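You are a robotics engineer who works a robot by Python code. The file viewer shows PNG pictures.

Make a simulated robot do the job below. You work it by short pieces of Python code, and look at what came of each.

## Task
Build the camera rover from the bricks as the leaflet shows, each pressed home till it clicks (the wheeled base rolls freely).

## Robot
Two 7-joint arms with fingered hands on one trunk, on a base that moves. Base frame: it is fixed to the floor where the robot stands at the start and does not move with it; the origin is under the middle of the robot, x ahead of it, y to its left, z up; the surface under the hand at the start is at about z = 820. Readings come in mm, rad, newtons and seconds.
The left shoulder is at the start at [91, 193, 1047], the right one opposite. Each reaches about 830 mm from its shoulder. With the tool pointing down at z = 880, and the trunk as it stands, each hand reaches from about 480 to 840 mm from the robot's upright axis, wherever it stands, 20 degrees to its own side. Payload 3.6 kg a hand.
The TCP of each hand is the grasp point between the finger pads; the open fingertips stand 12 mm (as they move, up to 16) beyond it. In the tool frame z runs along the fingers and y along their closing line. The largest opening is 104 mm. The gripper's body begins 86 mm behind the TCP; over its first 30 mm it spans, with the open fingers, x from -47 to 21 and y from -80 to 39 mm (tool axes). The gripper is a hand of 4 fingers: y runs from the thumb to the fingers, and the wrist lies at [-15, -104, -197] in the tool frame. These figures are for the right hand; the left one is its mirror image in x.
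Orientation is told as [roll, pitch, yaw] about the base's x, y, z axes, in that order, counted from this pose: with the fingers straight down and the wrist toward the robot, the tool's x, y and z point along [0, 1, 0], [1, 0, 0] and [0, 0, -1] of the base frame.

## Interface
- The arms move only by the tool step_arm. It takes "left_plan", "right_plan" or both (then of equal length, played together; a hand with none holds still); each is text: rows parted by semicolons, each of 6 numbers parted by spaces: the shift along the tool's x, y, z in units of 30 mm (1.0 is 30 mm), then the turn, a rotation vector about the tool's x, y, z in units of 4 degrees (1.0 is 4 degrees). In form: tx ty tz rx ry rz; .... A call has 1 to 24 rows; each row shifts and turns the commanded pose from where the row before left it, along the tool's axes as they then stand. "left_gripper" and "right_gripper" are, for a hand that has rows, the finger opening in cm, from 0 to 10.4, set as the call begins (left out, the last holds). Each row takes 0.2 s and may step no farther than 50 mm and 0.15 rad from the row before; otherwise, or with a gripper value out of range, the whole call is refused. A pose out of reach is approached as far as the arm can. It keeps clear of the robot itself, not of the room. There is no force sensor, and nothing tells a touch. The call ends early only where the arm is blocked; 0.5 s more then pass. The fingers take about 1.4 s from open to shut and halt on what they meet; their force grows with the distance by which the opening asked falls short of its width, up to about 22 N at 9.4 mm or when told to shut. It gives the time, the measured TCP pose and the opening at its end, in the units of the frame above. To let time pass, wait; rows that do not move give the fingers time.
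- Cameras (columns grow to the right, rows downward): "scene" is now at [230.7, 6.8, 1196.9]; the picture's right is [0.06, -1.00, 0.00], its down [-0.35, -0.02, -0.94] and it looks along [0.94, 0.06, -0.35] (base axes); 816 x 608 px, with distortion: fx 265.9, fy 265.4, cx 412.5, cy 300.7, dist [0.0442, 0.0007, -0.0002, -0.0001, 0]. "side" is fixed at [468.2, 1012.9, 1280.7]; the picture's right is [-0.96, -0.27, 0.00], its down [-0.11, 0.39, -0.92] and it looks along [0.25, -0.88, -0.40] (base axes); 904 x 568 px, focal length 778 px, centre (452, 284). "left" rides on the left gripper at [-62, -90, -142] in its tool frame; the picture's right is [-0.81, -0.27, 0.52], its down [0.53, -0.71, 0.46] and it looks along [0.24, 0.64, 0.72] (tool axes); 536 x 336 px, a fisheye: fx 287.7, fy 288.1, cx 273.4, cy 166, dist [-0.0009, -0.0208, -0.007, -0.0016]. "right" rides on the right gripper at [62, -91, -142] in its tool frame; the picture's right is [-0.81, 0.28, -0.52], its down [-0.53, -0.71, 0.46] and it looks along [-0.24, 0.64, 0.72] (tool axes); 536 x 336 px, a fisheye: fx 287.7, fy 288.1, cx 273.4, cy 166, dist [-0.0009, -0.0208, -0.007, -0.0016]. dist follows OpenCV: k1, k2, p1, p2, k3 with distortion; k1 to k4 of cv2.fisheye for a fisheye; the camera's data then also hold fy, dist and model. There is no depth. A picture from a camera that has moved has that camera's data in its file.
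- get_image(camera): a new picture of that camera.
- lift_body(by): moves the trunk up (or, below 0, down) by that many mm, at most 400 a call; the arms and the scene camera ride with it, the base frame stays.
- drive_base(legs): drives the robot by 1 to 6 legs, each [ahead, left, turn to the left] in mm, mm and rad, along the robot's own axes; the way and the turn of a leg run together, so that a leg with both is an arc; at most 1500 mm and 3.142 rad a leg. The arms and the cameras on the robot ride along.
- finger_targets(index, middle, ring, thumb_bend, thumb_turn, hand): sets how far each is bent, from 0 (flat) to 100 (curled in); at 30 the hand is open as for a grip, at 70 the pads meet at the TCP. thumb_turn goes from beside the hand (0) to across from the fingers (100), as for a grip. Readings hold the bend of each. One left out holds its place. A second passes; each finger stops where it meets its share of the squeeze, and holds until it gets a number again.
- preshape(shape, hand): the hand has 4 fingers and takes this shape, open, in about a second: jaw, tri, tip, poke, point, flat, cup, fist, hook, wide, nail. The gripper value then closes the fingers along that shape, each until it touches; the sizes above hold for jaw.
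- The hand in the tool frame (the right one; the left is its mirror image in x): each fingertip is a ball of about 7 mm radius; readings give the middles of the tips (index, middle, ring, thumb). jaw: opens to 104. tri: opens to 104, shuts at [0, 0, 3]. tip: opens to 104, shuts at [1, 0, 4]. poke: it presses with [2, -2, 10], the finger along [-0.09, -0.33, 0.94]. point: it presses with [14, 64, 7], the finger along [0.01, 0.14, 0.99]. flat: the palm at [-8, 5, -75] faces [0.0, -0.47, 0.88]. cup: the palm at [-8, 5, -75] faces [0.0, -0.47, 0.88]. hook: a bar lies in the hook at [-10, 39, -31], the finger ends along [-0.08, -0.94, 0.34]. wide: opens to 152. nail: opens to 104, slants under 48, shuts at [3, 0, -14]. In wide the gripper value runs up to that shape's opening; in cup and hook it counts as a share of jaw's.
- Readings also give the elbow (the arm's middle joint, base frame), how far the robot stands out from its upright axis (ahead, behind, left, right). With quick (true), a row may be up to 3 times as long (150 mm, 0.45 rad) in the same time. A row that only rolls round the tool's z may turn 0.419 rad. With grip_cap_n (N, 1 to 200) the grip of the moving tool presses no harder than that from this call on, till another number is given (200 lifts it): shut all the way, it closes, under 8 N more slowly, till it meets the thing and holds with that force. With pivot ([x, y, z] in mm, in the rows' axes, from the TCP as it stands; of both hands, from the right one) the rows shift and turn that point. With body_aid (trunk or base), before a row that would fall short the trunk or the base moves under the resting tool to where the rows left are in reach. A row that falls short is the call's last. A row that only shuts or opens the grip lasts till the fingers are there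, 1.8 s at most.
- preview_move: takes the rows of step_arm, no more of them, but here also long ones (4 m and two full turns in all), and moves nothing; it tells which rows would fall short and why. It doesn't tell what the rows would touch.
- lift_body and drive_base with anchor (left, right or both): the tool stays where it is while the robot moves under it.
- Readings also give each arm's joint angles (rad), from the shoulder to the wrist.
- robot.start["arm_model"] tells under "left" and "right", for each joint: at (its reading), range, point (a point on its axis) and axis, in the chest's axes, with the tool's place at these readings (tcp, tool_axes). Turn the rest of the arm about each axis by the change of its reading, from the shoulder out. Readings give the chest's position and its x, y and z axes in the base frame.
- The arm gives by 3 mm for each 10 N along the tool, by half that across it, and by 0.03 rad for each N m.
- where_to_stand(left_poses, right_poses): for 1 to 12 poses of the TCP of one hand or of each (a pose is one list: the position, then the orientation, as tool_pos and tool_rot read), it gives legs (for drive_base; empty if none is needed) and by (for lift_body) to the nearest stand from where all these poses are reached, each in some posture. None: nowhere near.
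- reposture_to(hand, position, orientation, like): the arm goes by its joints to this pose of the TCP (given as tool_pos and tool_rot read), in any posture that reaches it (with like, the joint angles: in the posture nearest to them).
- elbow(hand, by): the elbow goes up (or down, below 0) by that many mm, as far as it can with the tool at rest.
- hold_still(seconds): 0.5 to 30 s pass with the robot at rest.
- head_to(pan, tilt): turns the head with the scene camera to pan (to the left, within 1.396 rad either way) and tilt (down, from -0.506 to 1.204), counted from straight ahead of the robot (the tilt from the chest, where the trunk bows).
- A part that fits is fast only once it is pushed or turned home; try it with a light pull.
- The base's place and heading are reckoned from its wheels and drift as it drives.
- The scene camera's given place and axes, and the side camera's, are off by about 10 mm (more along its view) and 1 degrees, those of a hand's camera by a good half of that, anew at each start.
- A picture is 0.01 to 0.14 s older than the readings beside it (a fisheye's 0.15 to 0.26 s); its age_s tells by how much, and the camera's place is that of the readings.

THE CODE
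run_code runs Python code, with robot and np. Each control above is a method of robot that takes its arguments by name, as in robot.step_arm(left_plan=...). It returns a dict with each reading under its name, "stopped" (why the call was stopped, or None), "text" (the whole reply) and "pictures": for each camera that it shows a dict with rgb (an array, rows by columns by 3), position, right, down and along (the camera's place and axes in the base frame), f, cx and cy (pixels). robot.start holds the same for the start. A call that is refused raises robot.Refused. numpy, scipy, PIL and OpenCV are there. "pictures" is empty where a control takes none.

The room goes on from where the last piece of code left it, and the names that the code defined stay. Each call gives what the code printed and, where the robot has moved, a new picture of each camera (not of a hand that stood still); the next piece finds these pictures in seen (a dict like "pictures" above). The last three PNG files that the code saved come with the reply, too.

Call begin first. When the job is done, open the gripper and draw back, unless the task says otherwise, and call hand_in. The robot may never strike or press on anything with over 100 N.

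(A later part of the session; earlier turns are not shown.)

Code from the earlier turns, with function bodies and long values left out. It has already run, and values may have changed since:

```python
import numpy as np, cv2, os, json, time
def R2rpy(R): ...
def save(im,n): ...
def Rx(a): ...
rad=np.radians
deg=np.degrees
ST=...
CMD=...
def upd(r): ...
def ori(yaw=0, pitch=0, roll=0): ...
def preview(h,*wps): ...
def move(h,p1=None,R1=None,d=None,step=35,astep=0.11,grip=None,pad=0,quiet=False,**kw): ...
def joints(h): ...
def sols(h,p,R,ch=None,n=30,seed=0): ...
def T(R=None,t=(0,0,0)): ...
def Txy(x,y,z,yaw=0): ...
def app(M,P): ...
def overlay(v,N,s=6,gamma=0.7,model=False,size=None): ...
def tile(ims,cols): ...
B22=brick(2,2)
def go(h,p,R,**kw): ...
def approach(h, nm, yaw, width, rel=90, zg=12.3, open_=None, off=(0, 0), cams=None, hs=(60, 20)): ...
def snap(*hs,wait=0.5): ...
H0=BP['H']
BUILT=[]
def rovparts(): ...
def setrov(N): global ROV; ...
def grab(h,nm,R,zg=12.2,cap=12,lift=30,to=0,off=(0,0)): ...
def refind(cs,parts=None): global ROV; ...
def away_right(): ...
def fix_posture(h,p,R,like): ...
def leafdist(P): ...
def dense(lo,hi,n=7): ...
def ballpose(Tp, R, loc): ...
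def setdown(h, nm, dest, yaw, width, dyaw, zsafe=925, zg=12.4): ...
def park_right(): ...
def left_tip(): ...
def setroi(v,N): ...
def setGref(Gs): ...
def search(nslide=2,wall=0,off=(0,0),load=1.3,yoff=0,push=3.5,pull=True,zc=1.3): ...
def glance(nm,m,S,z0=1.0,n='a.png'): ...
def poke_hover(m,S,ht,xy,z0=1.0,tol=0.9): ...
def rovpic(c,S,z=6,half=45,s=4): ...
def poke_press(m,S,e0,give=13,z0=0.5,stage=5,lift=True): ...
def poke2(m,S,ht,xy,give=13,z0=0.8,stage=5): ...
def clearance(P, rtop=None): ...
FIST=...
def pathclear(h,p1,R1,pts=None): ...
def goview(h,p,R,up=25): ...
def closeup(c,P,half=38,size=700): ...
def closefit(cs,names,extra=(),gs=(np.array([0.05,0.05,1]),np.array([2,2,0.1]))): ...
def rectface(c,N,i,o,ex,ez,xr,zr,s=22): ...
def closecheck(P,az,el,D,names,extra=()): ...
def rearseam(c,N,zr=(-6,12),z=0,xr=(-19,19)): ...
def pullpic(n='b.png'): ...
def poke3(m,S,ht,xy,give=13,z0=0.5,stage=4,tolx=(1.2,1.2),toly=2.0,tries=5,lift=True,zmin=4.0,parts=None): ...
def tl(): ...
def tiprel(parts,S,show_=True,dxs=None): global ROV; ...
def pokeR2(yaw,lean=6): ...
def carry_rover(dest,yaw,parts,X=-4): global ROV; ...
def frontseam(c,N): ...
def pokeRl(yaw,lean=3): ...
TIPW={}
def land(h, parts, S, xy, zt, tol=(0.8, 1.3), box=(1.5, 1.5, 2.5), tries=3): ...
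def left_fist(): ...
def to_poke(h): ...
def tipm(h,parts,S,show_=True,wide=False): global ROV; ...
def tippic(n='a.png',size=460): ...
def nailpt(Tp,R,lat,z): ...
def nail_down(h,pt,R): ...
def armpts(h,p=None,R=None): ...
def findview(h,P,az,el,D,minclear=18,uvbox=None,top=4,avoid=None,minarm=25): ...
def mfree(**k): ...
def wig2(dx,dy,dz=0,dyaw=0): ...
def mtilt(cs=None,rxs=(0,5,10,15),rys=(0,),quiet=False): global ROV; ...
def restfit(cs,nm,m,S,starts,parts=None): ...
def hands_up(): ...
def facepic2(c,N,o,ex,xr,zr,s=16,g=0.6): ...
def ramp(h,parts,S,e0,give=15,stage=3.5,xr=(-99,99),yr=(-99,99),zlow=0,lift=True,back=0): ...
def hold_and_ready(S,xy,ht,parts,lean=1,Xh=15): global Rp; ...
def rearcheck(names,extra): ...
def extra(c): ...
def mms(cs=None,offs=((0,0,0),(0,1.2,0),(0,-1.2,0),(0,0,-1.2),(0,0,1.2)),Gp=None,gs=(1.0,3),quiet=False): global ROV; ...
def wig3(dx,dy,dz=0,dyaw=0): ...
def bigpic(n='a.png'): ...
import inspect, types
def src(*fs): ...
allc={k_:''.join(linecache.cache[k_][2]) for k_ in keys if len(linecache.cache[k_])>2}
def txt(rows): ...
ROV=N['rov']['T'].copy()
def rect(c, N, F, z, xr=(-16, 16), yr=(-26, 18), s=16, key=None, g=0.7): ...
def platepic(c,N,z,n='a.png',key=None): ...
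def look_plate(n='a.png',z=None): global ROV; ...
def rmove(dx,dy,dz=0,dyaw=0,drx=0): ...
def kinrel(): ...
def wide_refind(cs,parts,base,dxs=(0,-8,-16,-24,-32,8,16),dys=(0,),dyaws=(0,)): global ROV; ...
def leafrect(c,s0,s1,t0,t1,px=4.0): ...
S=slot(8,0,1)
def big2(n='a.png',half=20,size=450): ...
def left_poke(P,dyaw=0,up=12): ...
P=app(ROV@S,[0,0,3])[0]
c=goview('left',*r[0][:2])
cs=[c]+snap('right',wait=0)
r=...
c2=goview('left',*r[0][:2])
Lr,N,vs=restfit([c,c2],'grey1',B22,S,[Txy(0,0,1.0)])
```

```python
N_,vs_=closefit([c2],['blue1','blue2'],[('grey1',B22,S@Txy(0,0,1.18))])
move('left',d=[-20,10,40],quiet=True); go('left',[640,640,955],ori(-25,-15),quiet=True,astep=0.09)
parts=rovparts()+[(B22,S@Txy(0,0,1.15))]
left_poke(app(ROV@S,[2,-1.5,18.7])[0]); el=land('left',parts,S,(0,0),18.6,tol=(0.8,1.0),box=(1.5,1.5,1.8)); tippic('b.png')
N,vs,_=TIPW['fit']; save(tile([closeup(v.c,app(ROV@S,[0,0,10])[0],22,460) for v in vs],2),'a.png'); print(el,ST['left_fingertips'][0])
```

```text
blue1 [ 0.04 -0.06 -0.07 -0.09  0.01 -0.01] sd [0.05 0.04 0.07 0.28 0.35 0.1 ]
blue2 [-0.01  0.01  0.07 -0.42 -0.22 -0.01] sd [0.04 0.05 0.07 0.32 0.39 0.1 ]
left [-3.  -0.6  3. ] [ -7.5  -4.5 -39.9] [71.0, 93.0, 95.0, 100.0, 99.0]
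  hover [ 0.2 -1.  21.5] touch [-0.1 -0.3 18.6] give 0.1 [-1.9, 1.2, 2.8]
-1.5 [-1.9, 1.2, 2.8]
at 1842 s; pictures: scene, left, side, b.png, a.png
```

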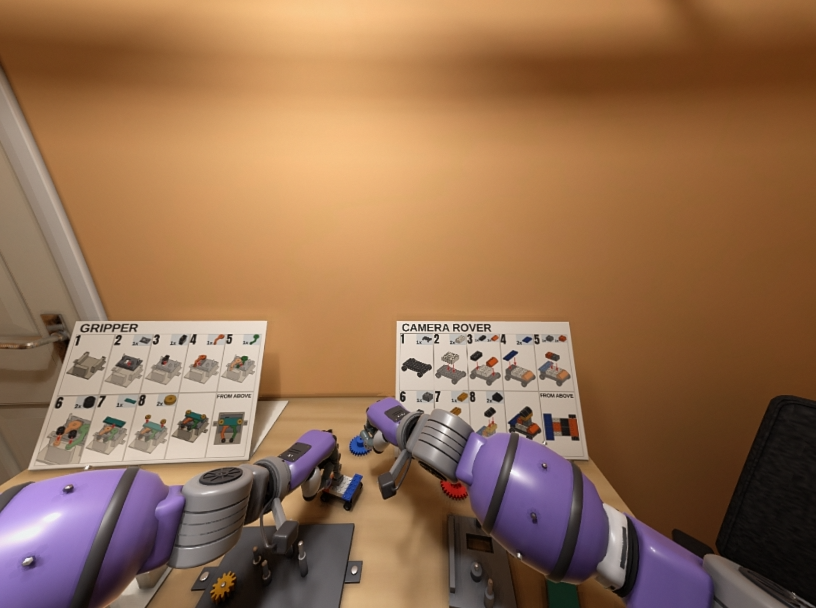

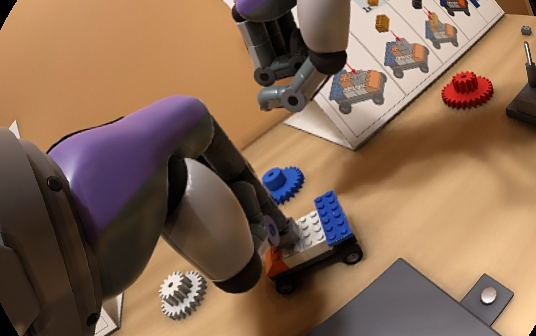

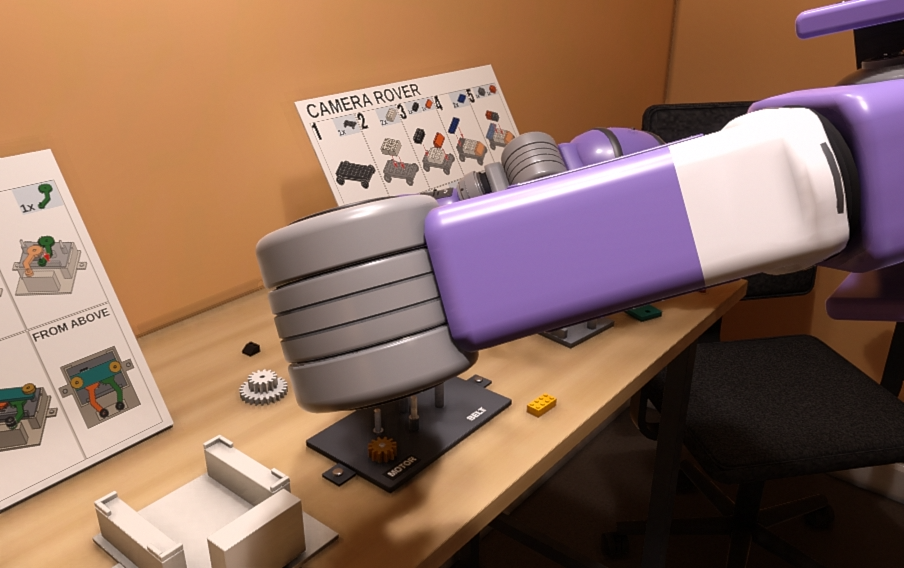

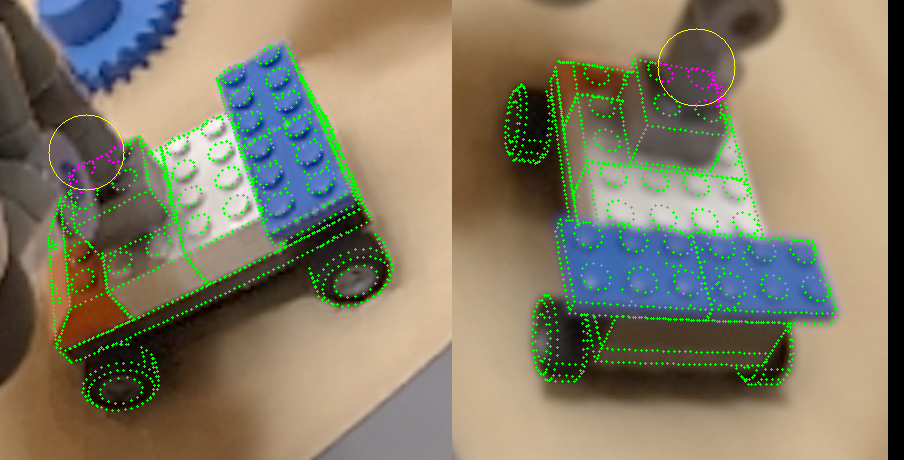

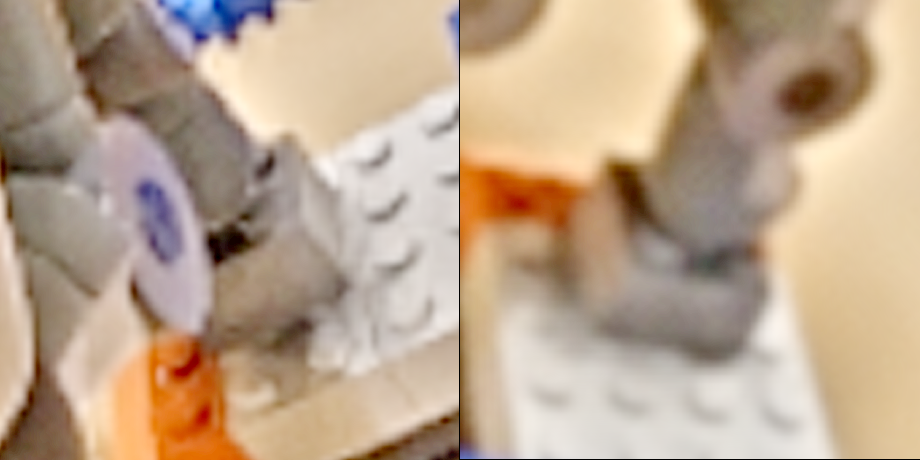

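```python
parts=rovparts()+[(B22,S@Txy(0,0,0.5))]
ims=ramp('left',parts,S,el,give=15,stage=3.5,zlow=14,yr=(-4,4),xr=(-4,4)); save(tile(ims,2),'b.png')
move('left',d=[0,0,25],step=10,quiet=True); cs=snap('left','right'); refind(cs,rovparts()+[(B22,S)])
left_fist(); P=app(ROV@S,[0,0,2])[0]
def sideview(P,opts=((-25,38,150),(-30,40,150),(-20,42,150),(-35,40,160),(-25,42,165)),uvbox=(365,70,450,235)):
    for az,el_,D in opts:
        r=findview('left',P,az,el_,D,top=1,uvbox=uvbox)
        if r: print(az,el_,D,r[0][2]); return goview('left',*r[0][:2])
    raise RuntimeError('no view')
c=sideview(P); N,vs=closefit([c],['grey1'],[('grey1',B22,S)]); print(setrov(N))
save(tile([facepic2(c,N,[8,7.9,H0+9.6],[-1,0,0],(-22,22),(-8,14)),closeup(c,P,24,500)],2),'a.png')
```

```text
~4 N tip [-0.5 -0.5 17.1] rov [611.96 558.71  71.74] cost 1.32 [-2.3, 2.1, 3.6]
   ~15 N tip [-0.5 -0.7 16.8] rov [611.55 558.83  71.95] cost 1.28 [-2.2, 0.9, 3.6]
   ~25 N tip [-0.2 -0.4 16.3] rov [612.37 558.66  71.82] cost 1.31 [-2.2, 0.9, 3.6]
   ~29 N tip [-0.9  0.4 15.9] rov [612.91 558.95  71.87] cost 1.31 [-2.0, 1.3, 3.3]
   ~43 N tip [-2.5  2.1 14.5] rov [612.78 560.25  72.08] cost 1.21 [-1.8, 2.6, 3.6]
   ~50 N tip [-2.6  2.3 14.4] rov [612.93 560.27  72.  ] cost 1.24 [-1.8, 2.6, 3.6]
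rover [612.9  559.85  71.96] [1.12, 1.12, 1.12, 1.54, 1.58]
-25 38 150 {'clear': 19, 'hand': 26, 'ypr': (-54, -10, 58), 'uv': [441.0, 72.0], 'mg': 0.48, 'arm': 80, 'p': [691.0, 633.0, 933.0]}
grey1 [-0.03  0.01  0.62  5.21  0.43  0.05] sd [0.04 0.05 0.08 0.41 0.29 0.1 ]
[612.78 559.32 819.59  -0.07   0.01  71.83]
at 1862 s; pictures: scene, left, side, b.png, a.png
```

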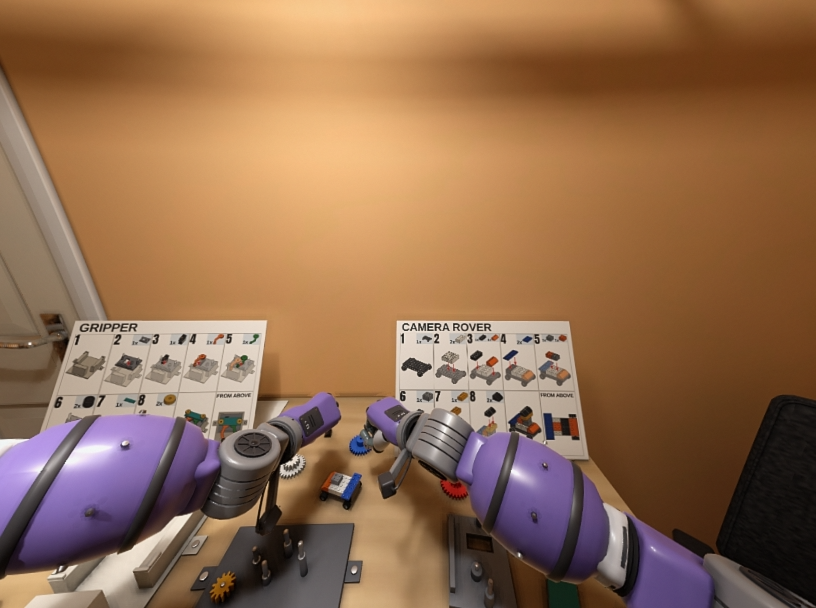

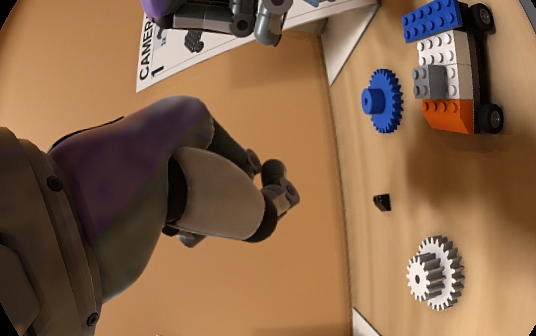

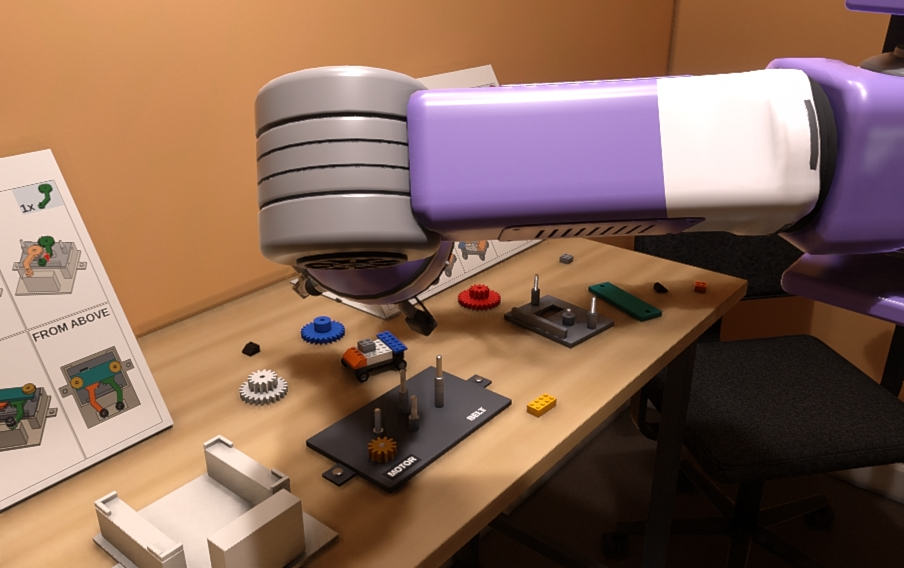

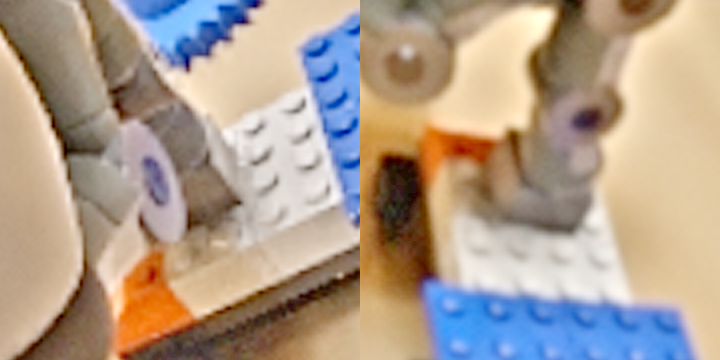

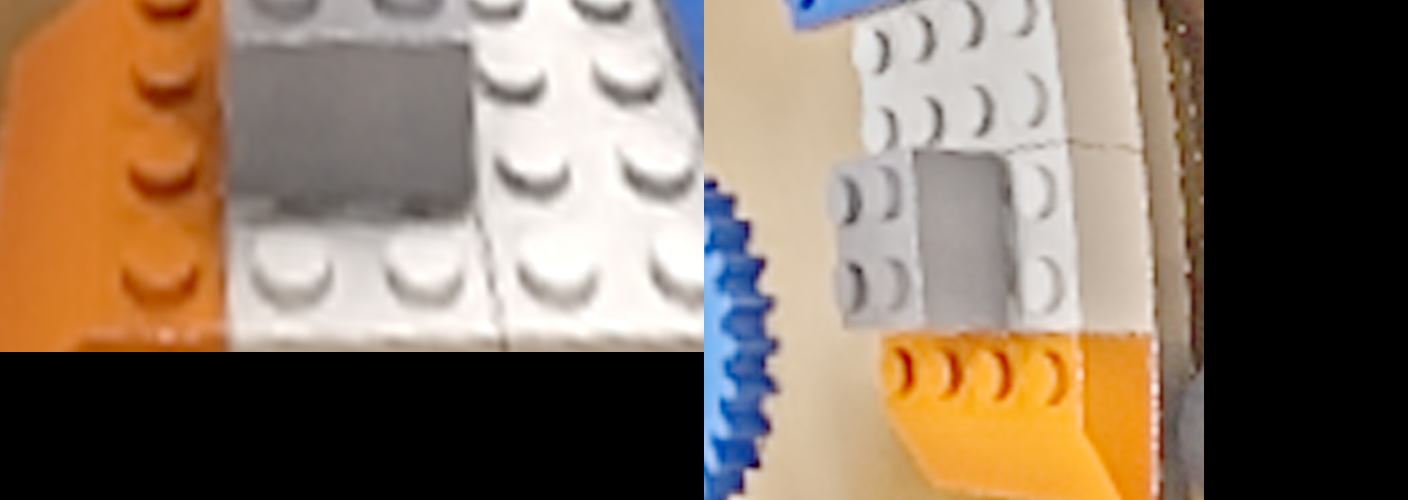

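```python
def left_back():
    p=CMD['left'][0].copy(); go('left',[p[0]-10,p[1]+5,max(p[2]+20,950)],CMD['left'][1],quiet=True); go('left',[640,640,965],ori(-25,-15),quiet=True,astep=0.09)
left_back(); parts=rovparts()+[(B22,S@T(Rx(rad(5)),(0,0,0.62)))]
left_poke(app(ROV@S,[2,3,18.7])[0]); el=land('left',parts,S,(0.3,4.5),18.4,tol=(0.8,1.0),box=(1.5,1.5,1.8)); tippic('b.png')
N,vs,_=TIPW['fit']; save(tile([closeup(v.c,app(ROV@S,[0,0,10])[0],22,460) for v in vs],2),'a.png'); print(el,ST['left_fingertips'][0])
```

```text
left [-1.8 -1.4  2.1] [ -7.8  -4.2 -40.6] [71.0, 93.0, 95.0, 100.0, 98.0]
  hover [ 0.4  4.1 20.9] touch [ 0.3  4.2 18. ] give -0.5 [-2.4, 0.0, 3.0]
-1.5 [-2.4, 0.0, 3.0]
at 1876 s; pictures: scene, left, side, b.png, a.png
```

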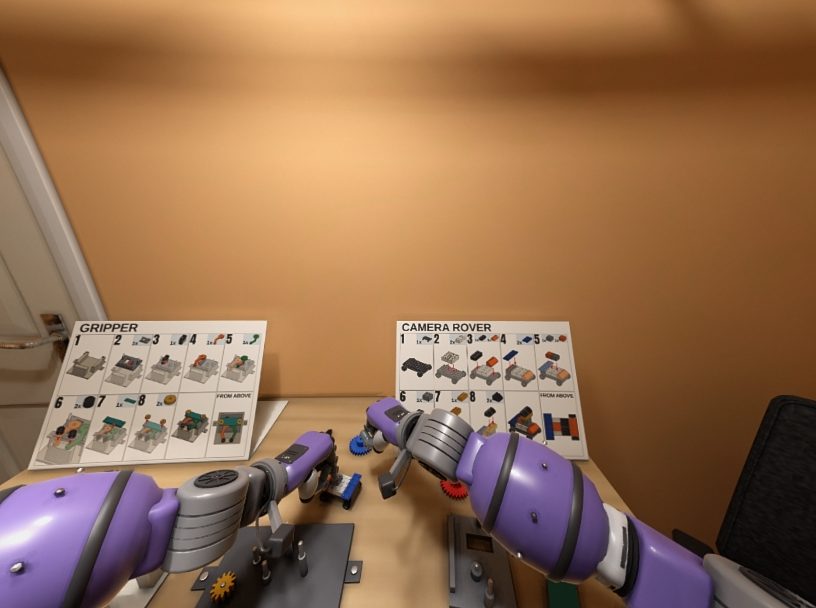

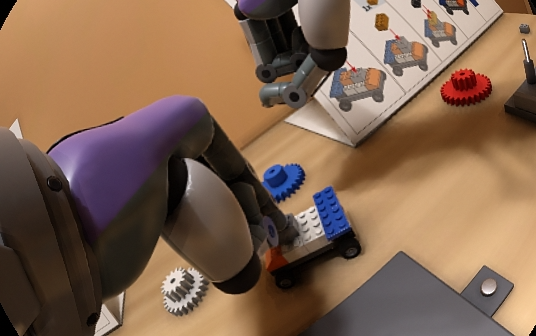

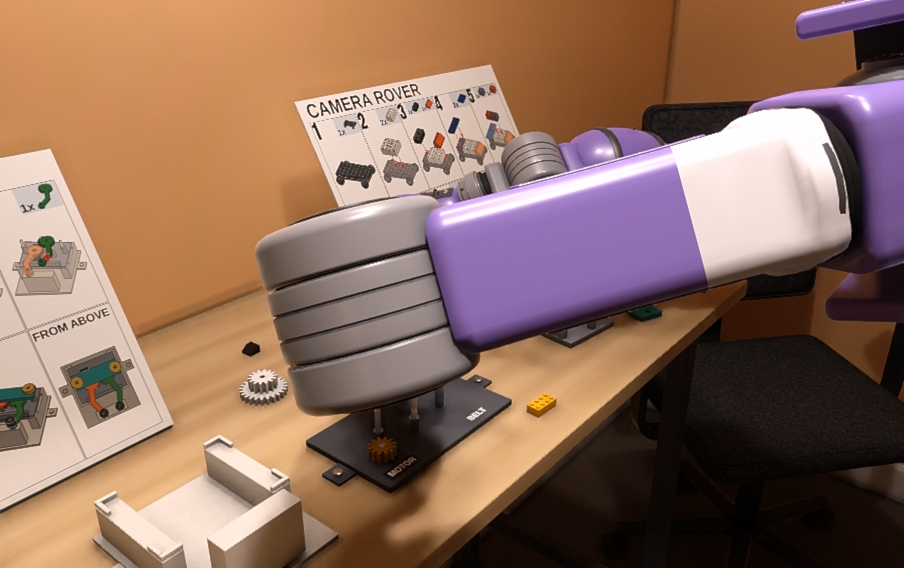

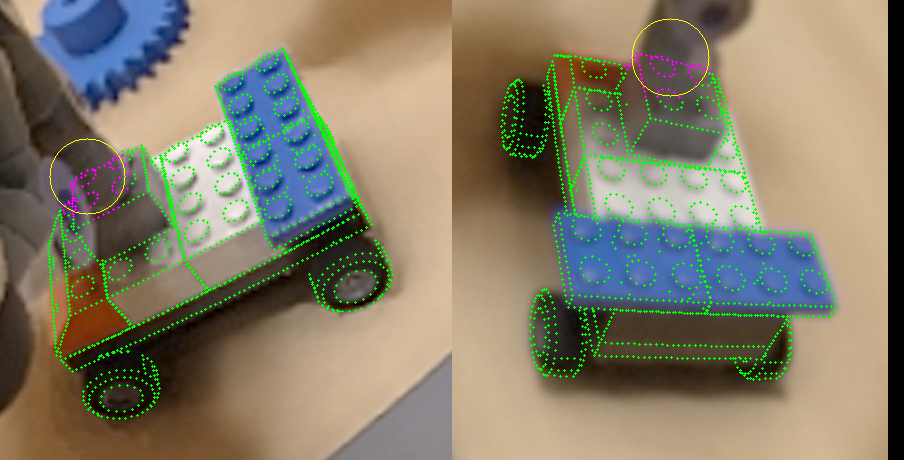

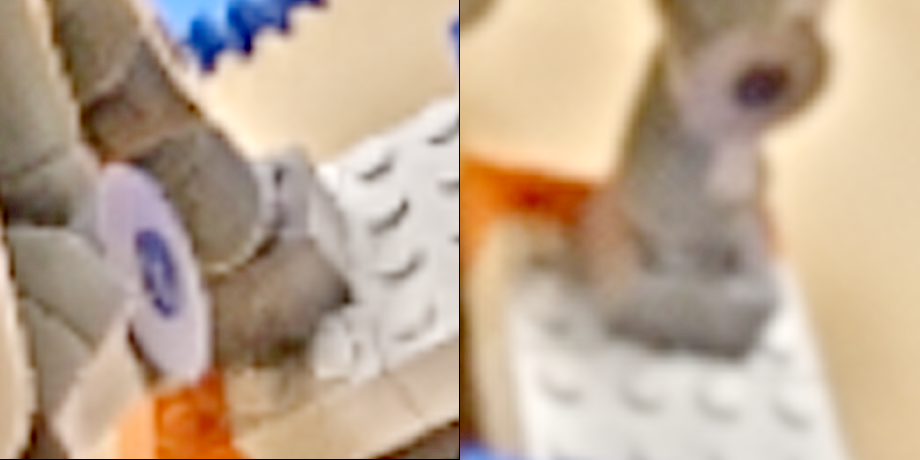

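```python
parts=rovparts()+[(B22,S@Txy(0,0,0.2))]
ims=ramp('left',parts,S,el,give=15,stage=3.5,zlow=13,yr=(-2,8),xr=(-4.5,4.5)); save(tile(ims,2),'b.png')
move('left',d=[0,0,25],step=10,quiet=True); cs=snap('left','right'); refind(cs,rovparts()+[(B22,S)])
left_fist(); P=app(ROV@S,[0,0,2])[0]
c=sideview(P,opts=((-30,40,155),(-25,40,155),(-35,40,160),(-25,42,165)),uvbox=(365,100,450,235)); N,vs=closefit([c],['grey1'],[('grey1',B22,S)]); print(setrov(N))
save(tile([facepic2(c,N,[8,7.9,H0+9.6],[-1,0,0],(-22,22),(-8,14)),closeup(c,P,24,500)],2),'a.png')
```

```text
~9 N tip [-0.3  4.  17.5] rov [613.04 560.93  72.17] cost 1.29 [-1.6, 1.0, 3.1]
   ~11 N tip [-0.2  4.7 15.9] rov [613.77 560.89  72.11] cost 1.26 [-2.5, -0.4, 2.8]
   ~23 N tip [-0.1  4.8 15.7] rov [614.19 562.14  72.12] cost 1.28 [-1.8, 1.0, 2.9]
   ~36 N tip [-0.1  4.1 15.3] rov [612.86 560.98  72.14] cost 1.3 [-2.4, -1.3, 3.3]
   ~46 N tip [-0.1  4.8 15.7] rov [612.32 560.58  72.12] cost 1.31 [-1.4, 1.0, 2.8]
rover [620.07 560.47  75.87] [1.07, 1.31, 1.07, 1.36, 1.56]
-30 40 155 {'clear': 24, 'hand': 31, 'ypr': (-54, -16, 46), 'uv': [448.0, 108.0], 'mg': 0.56, 'arm': 87, 'p': [701.0, 631.0, 920.0]}
grey1 [-0.03  0.    0.1  -0.13  0.33  0.03] sd [0.04 0.05 0.09 0.38 0.26 0.1 ]
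[619.52 558.17 819.03  -0.06   0.03  75.53]
at 1895 s; pictures: scene, left, side, b.png, a.png
```

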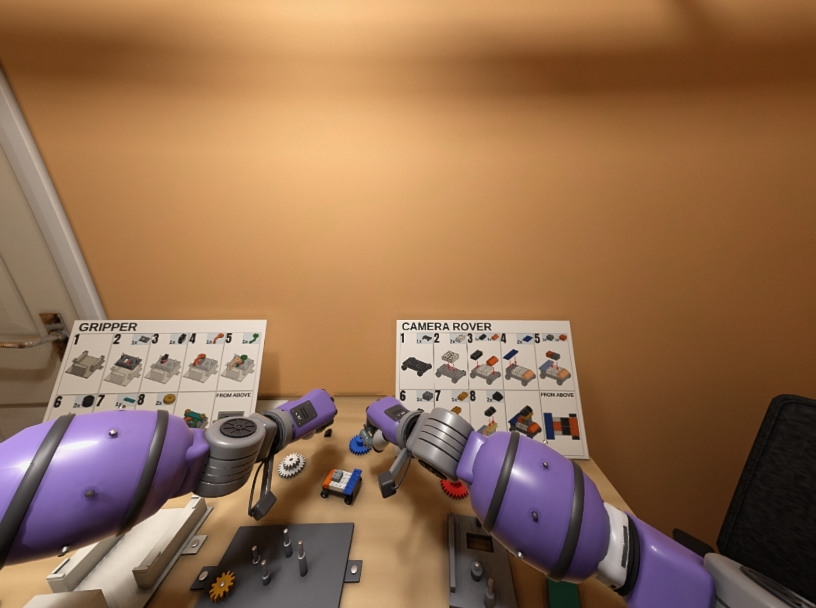

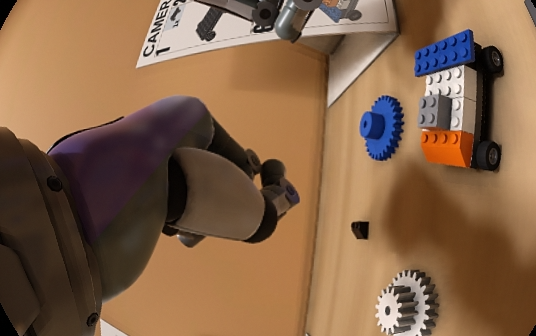

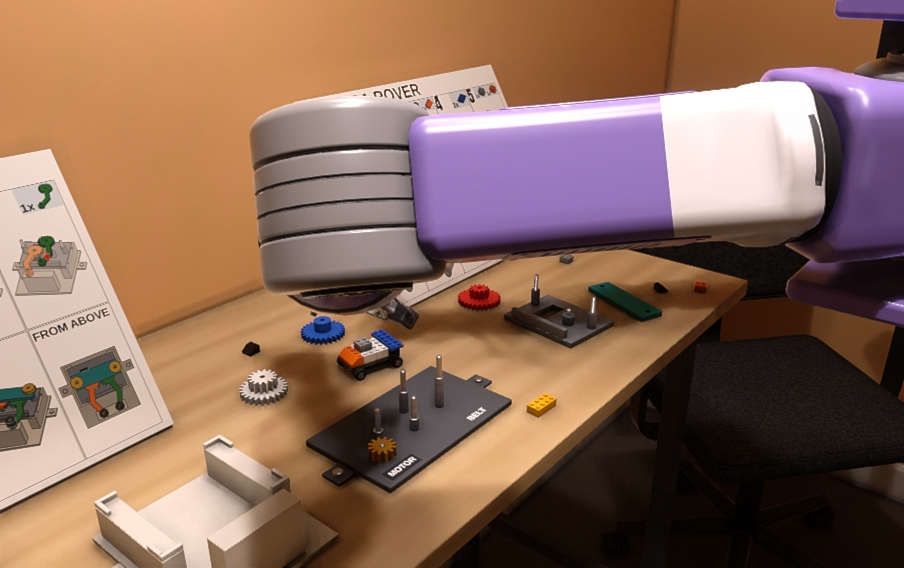

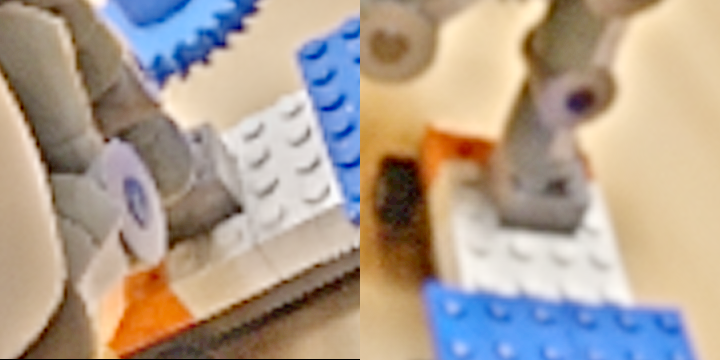

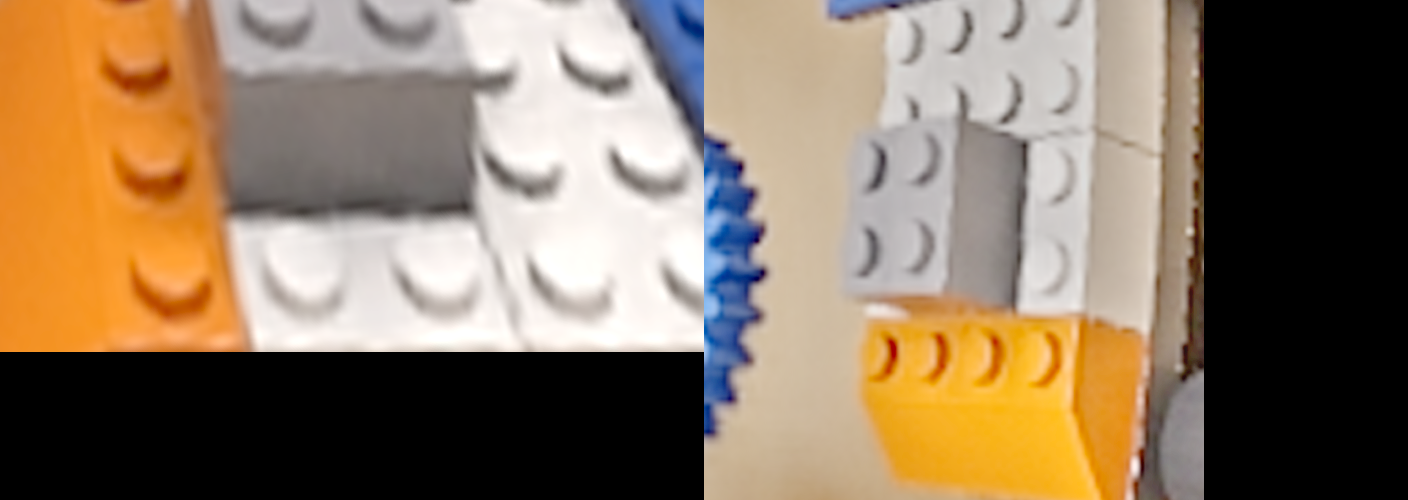

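```python
BUILT.append(('grey1',B22,S)); left_back(); go('left',[590,700,965],ori(-5,-15),quiet=True)
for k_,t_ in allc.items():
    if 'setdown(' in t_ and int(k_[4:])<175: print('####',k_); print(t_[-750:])
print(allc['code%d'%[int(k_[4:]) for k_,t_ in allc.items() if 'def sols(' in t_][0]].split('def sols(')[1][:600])
```

```text
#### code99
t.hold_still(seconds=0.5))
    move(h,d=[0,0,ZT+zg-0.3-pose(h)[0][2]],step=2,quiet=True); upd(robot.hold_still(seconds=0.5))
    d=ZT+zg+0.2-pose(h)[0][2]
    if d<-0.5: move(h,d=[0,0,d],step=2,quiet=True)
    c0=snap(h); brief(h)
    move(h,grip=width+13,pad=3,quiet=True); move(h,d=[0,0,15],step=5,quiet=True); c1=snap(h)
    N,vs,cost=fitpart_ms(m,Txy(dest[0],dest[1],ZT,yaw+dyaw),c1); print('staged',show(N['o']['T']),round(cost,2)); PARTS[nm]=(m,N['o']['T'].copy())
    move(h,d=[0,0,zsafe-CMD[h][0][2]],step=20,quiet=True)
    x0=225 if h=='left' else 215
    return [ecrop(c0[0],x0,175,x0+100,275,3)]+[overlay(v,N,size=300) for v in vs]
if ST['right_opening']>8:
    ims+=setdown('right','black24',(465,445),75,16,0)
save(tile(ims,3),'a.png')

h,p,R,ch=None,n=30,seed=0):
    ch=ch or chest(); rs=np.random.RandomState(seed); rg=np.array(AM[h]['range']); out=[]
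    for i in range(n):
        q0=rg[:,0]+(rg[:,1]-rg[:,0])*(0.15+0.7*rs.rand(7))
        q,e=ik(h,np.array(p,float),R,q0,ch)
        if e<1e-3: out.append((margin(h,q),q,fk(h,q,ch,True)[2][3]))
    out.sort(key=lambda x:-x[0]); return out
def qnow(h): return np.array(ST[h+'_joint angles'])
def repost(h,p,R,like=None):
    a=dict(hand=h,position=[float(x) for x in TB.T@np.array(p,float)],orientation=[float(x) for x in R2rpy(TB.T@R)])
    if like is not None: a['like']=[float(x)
at 1900 s; pictures: scene, left, side
```

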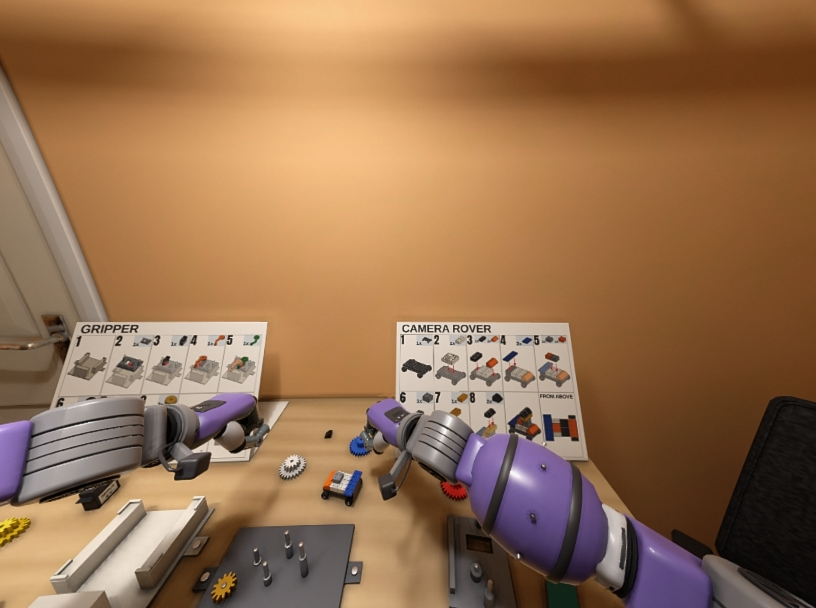

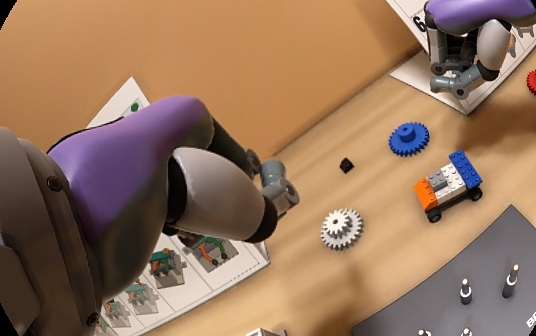

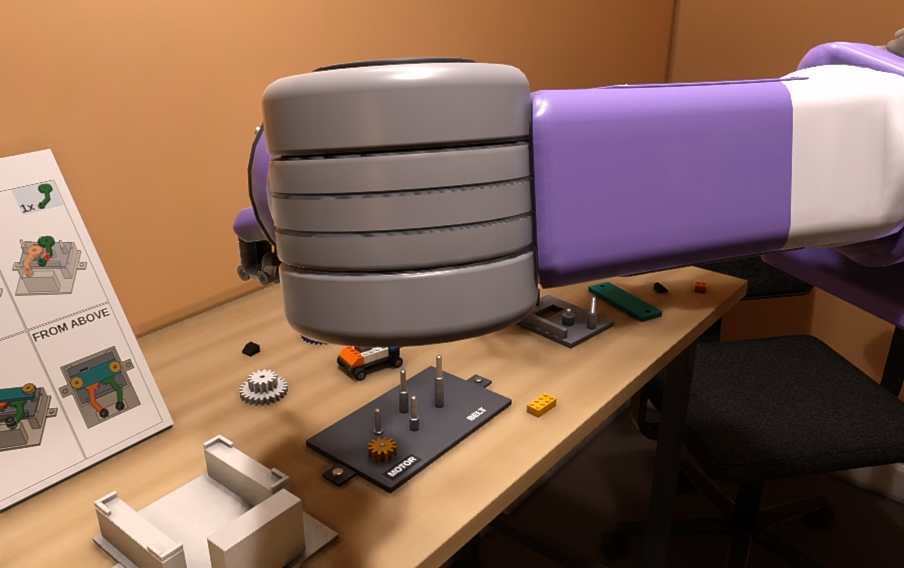

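```python
joints('left'); joints('right')
def reach(h,u,v,y,z=832):
    s_=sols(h,[u,v,z],ori(y),n=8); return [(round(float(x[0]),2),x[1].round(1).tolist()) for x in s_[:1]]
for h_,u_,v_,y_ in[('right',415,109,21),('right',618,141,2),('right',457,146,-37),('right',465,445,100),('right',540,455,100),('right',540,455,115),('right',620,450,100),('left',416,509,-93),('left',465,445,-80),('left',540,455,-80),('left',620,450,-80),('right',416,509,-3),('right',416,509,87),('left',416,509,-3)]:
    print(h_,u_,v_,y_,reach(h_,u_,v_,y_))
```

```text
left [ 2.295  1.267 -2.025  2.098  0.667 -0.775  1.183] elbow [ 226.  913. 1189.]
right [ 1.417  0.379 -1.145  1.602  0.435 -0.756  0.628] elbow [ 354.  148. 1003.]
right 415 109 21 [(0.27, [0.3, 0.3, 0.5, 2.2, 0.8, -1.6, -0.5])]
right 618 141 2 [(0.85, [1.4, 1.0, -1.1, 1.7, 0.8, -0.9, 0.7])]
right 457 146 -37 [(0.21, [0.5, 0.2, 0.1, 2.3, -0.2, -1.7, 0.5])]
right 465 445 100 [(0.61, [1.2, 0.4, -0.9, 1.7, 1.3, -1.4, -0.8])]
right 540 455 100 [(0.63, [2.0, 0.4, -1.9, 1.4, -0.9, 0.8, 2.0])]
right 540 455 115 [(0.61, [1.5, 0.3, -1.1, 1.2, 1.6, -1.4, -1.2])]
right 620 450 100 [(0.56, [1.9, 0.2, -1.9, 0.8, -0.8, 1.0, 1.7])]
left 416 509 -93 [(0.45, [2.0, 0.9, -2.0, 2.1, -1.4, 0.6, 2.5])]
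left 465 445 -80 [(0.34, [0.8, 0.2, -0.4, 1.9, 0.9, -1.7, -0.7])]
left 540 455 -80 [(0.47, [1.1, 0.3, -0.5, 1.6, 1.0, -1.5, -0.8])]
left 620 450 -80 [(0.76, [1.9, 0.4, -1.7, 1.2, -1.1, 0.8, 2.2])]
right 416 509 -3 [(0.29, [1.8, 0.1, -1.9, 2.0, 0.6, -1.7, 2.1])]
right 416 509 87 [(0.25, [0.8, -0.1, -0.5, 1.9, 0.6, -1.8, -0.7])]
left 416 509 -3 [(0.09, [1.8, 0.7, -1.9, 2.4, -2.8, 1.5, -1.4])]
at 1900 s; pictures: none, as the robot has not moved
```

```python
away_right(); upd(robot.preshape(shape='tip',hand='right'))
print(preview('right',([480,200,950],ori(25,-5)),([415,109,900],ori(21)),([415,109,832],ori(21)))[:200])
go('right',[480,200,950],ori(25,-5),quiet=True)
ims,(p,R)=approach('right','orange22',21,16,rel=0,zg=12.4); print(p,deg(R2rpy(R))); joints('right'); save(tile(ims,2),'a.png')
```

```text
every row is in reach
right fingertips at the last pose, as now bent (base frame): [[481.0, -63.0, 827.0], [419.0, -70.0, 876.0], [415.0, -86.0, 884.0], [364.0, -59.0, 827.0]]
  seen [412.42 107.07 819.3   -0.    -0.    20.23] cost 0.38 err [-2.9  2.8 -0.5]
  seen [412.83 107.15 819.3   -0.    -0.    21.39] cost 0.66 err [-0.9  2.  -2.5]
[414.505 104.678 833.208] [ 0.     0.    21.387]
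right [ 1.258  1.695 -1.319  2.267  0.902 -0.506  0.572] elbow [ 103.  -75. 1182.]
at 1910 s; pictures: scene, right, side, a.png
```

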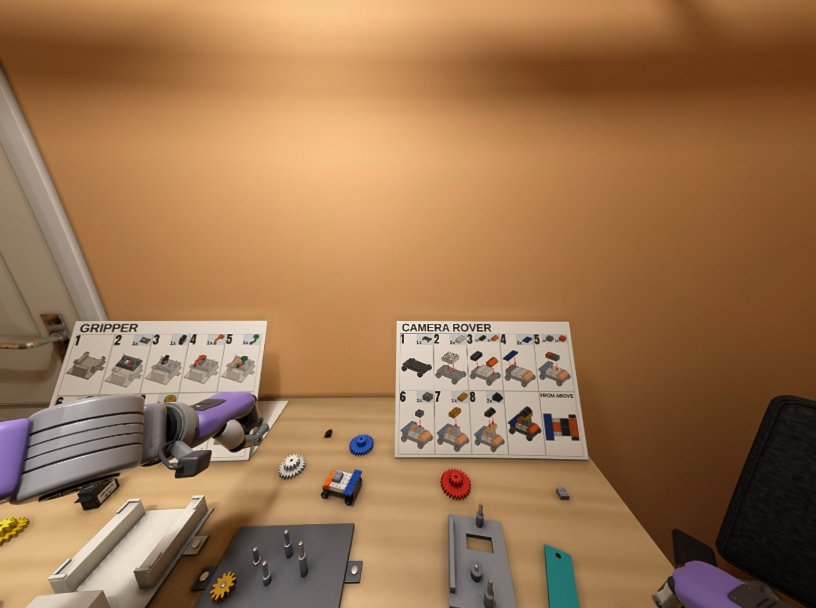

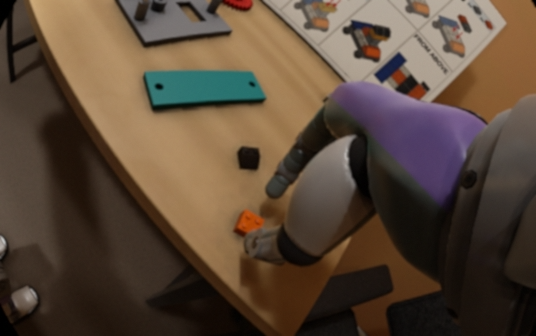

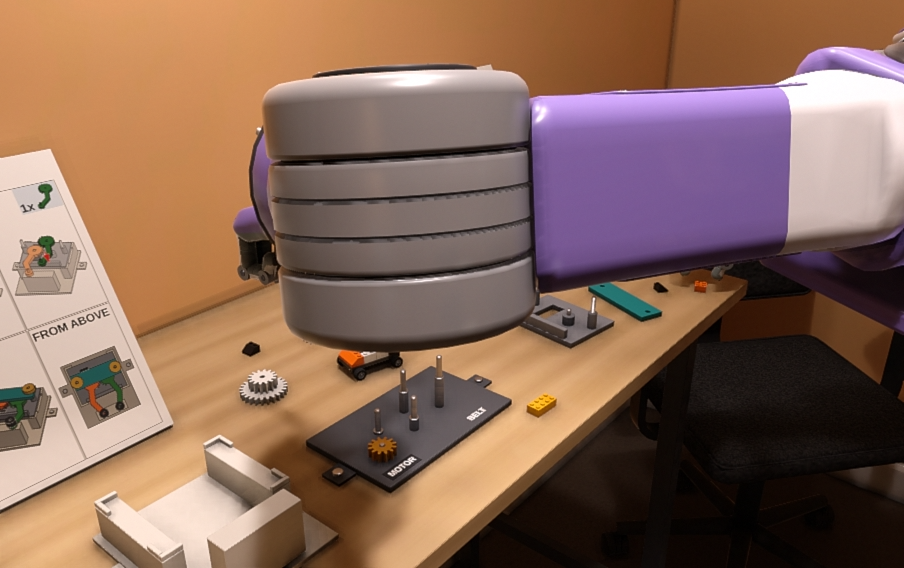

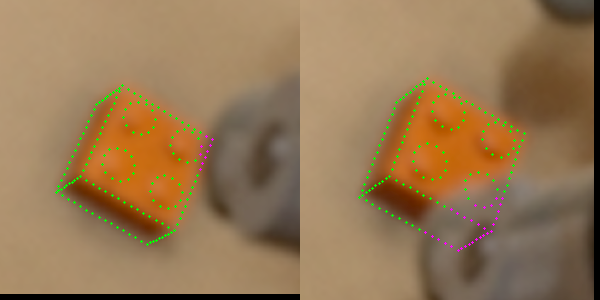

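```python
ims=grab('right','orange22',R,zg=12.3,cap=12); print(ST['right_opening']); save(tile(ims,3),'b.png'); assert 8<ST['right_opening']<17
ims=setdown('right','orange22',(612,448),50,16,0,zsafe=930); save(tile(ims,3),'a.png')
```

```text
at [-0.3 -0.2  0.2]
right [412.8 106.8 861.1] [ 0.3 -0.1 21.3] err [-1.5  3.1 -3.2] [ 0.29  0.05 -0.07] open 11.8 stop None t 1916.8
[1.6, 11.4, 4.1] [-0.5, -14.1, 2.3]
11.8
right [608.8 452.8 830.9] [ 0.1 -0.2 50.2] err [-3.2  4.8 -1.1] [ 0.21 -0.1   0.19] open 12.5 stop None t 1926.2
staged [609.82 453.18 819.3   -0.    -0.    51.1 ] 0.76
at 1931 s; pictures: scene, right, side, b.png, a.png
```

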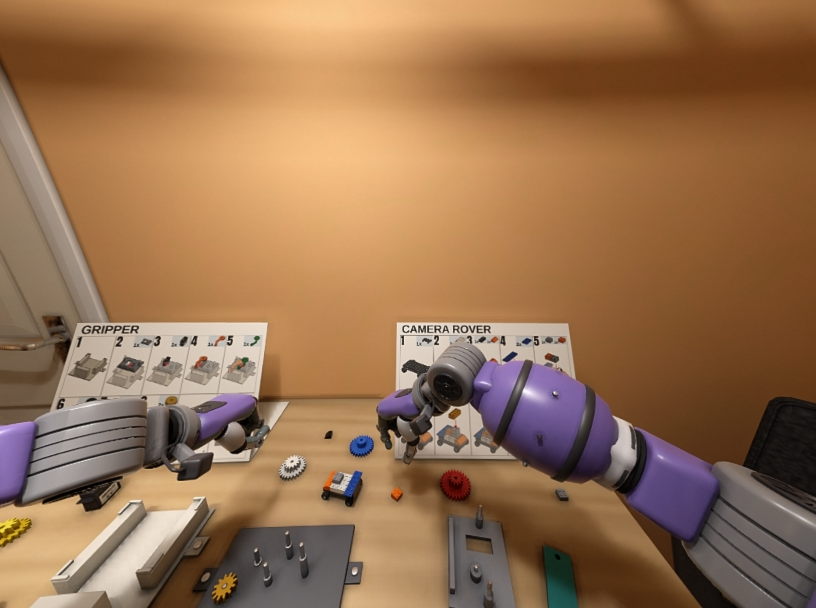

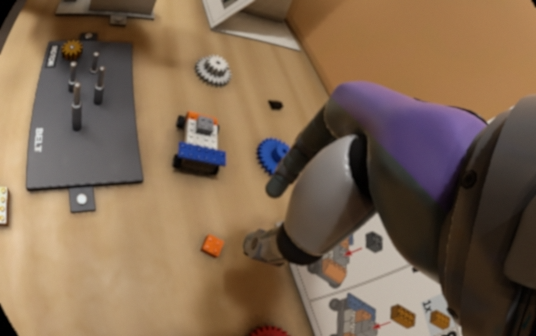

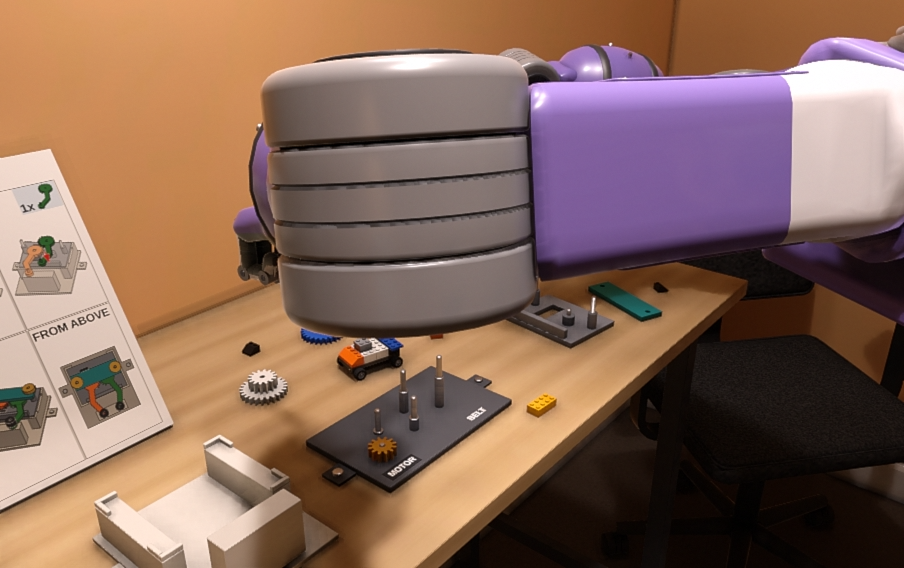

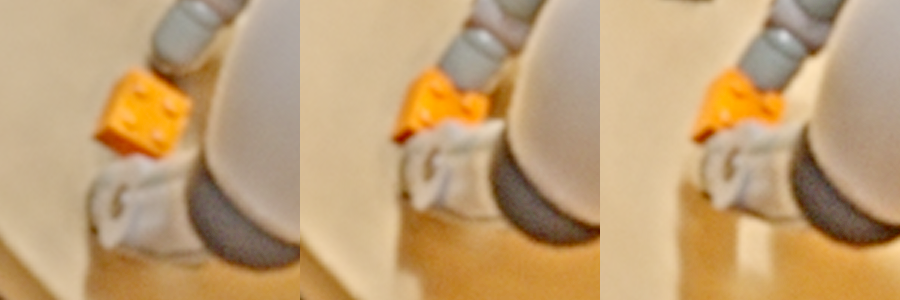

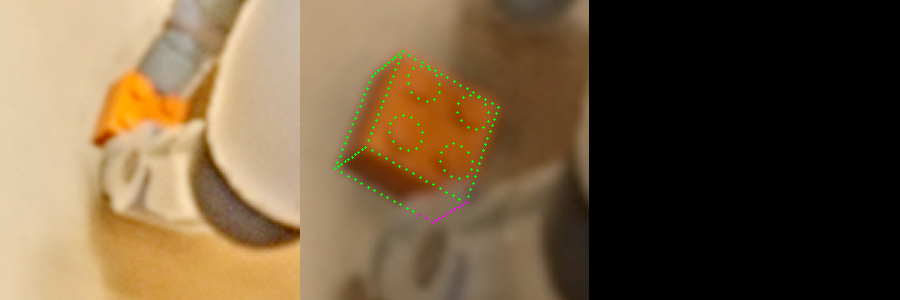

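```python
go('right',[590,200,940],ori(10),quiet=True)
ims,(p,R)=approach('right','grey2',2,16,rel=0,zg=12.4); print(p,deg(R2rpy(R))); joints('right'); save(tile(ims,2),'a.png')
B=p+FIST['right']@R.T; print('leaf',leafdist(B).min())
```

```text
seen [615.61 138.82 819.28  -0.    -0.     1.37] cost 0.3 err [-4.6  3.5 -2. ]
  seen [615.62 137.91 819.28  -0.    -0.     0.8 ] cost 0.26 err [-3.3  3.8 -3.7]
[619.573 134.702 834.579] [0.    0.    0.796]
right [ 1.382  1.018 -1.077  1.686  0.84  -0.986  0.691] elbow [ 259.  -17. 1074.]
leaf 14.600227698442383
at 1937 s; pictures: scene, right, side, a.png
```

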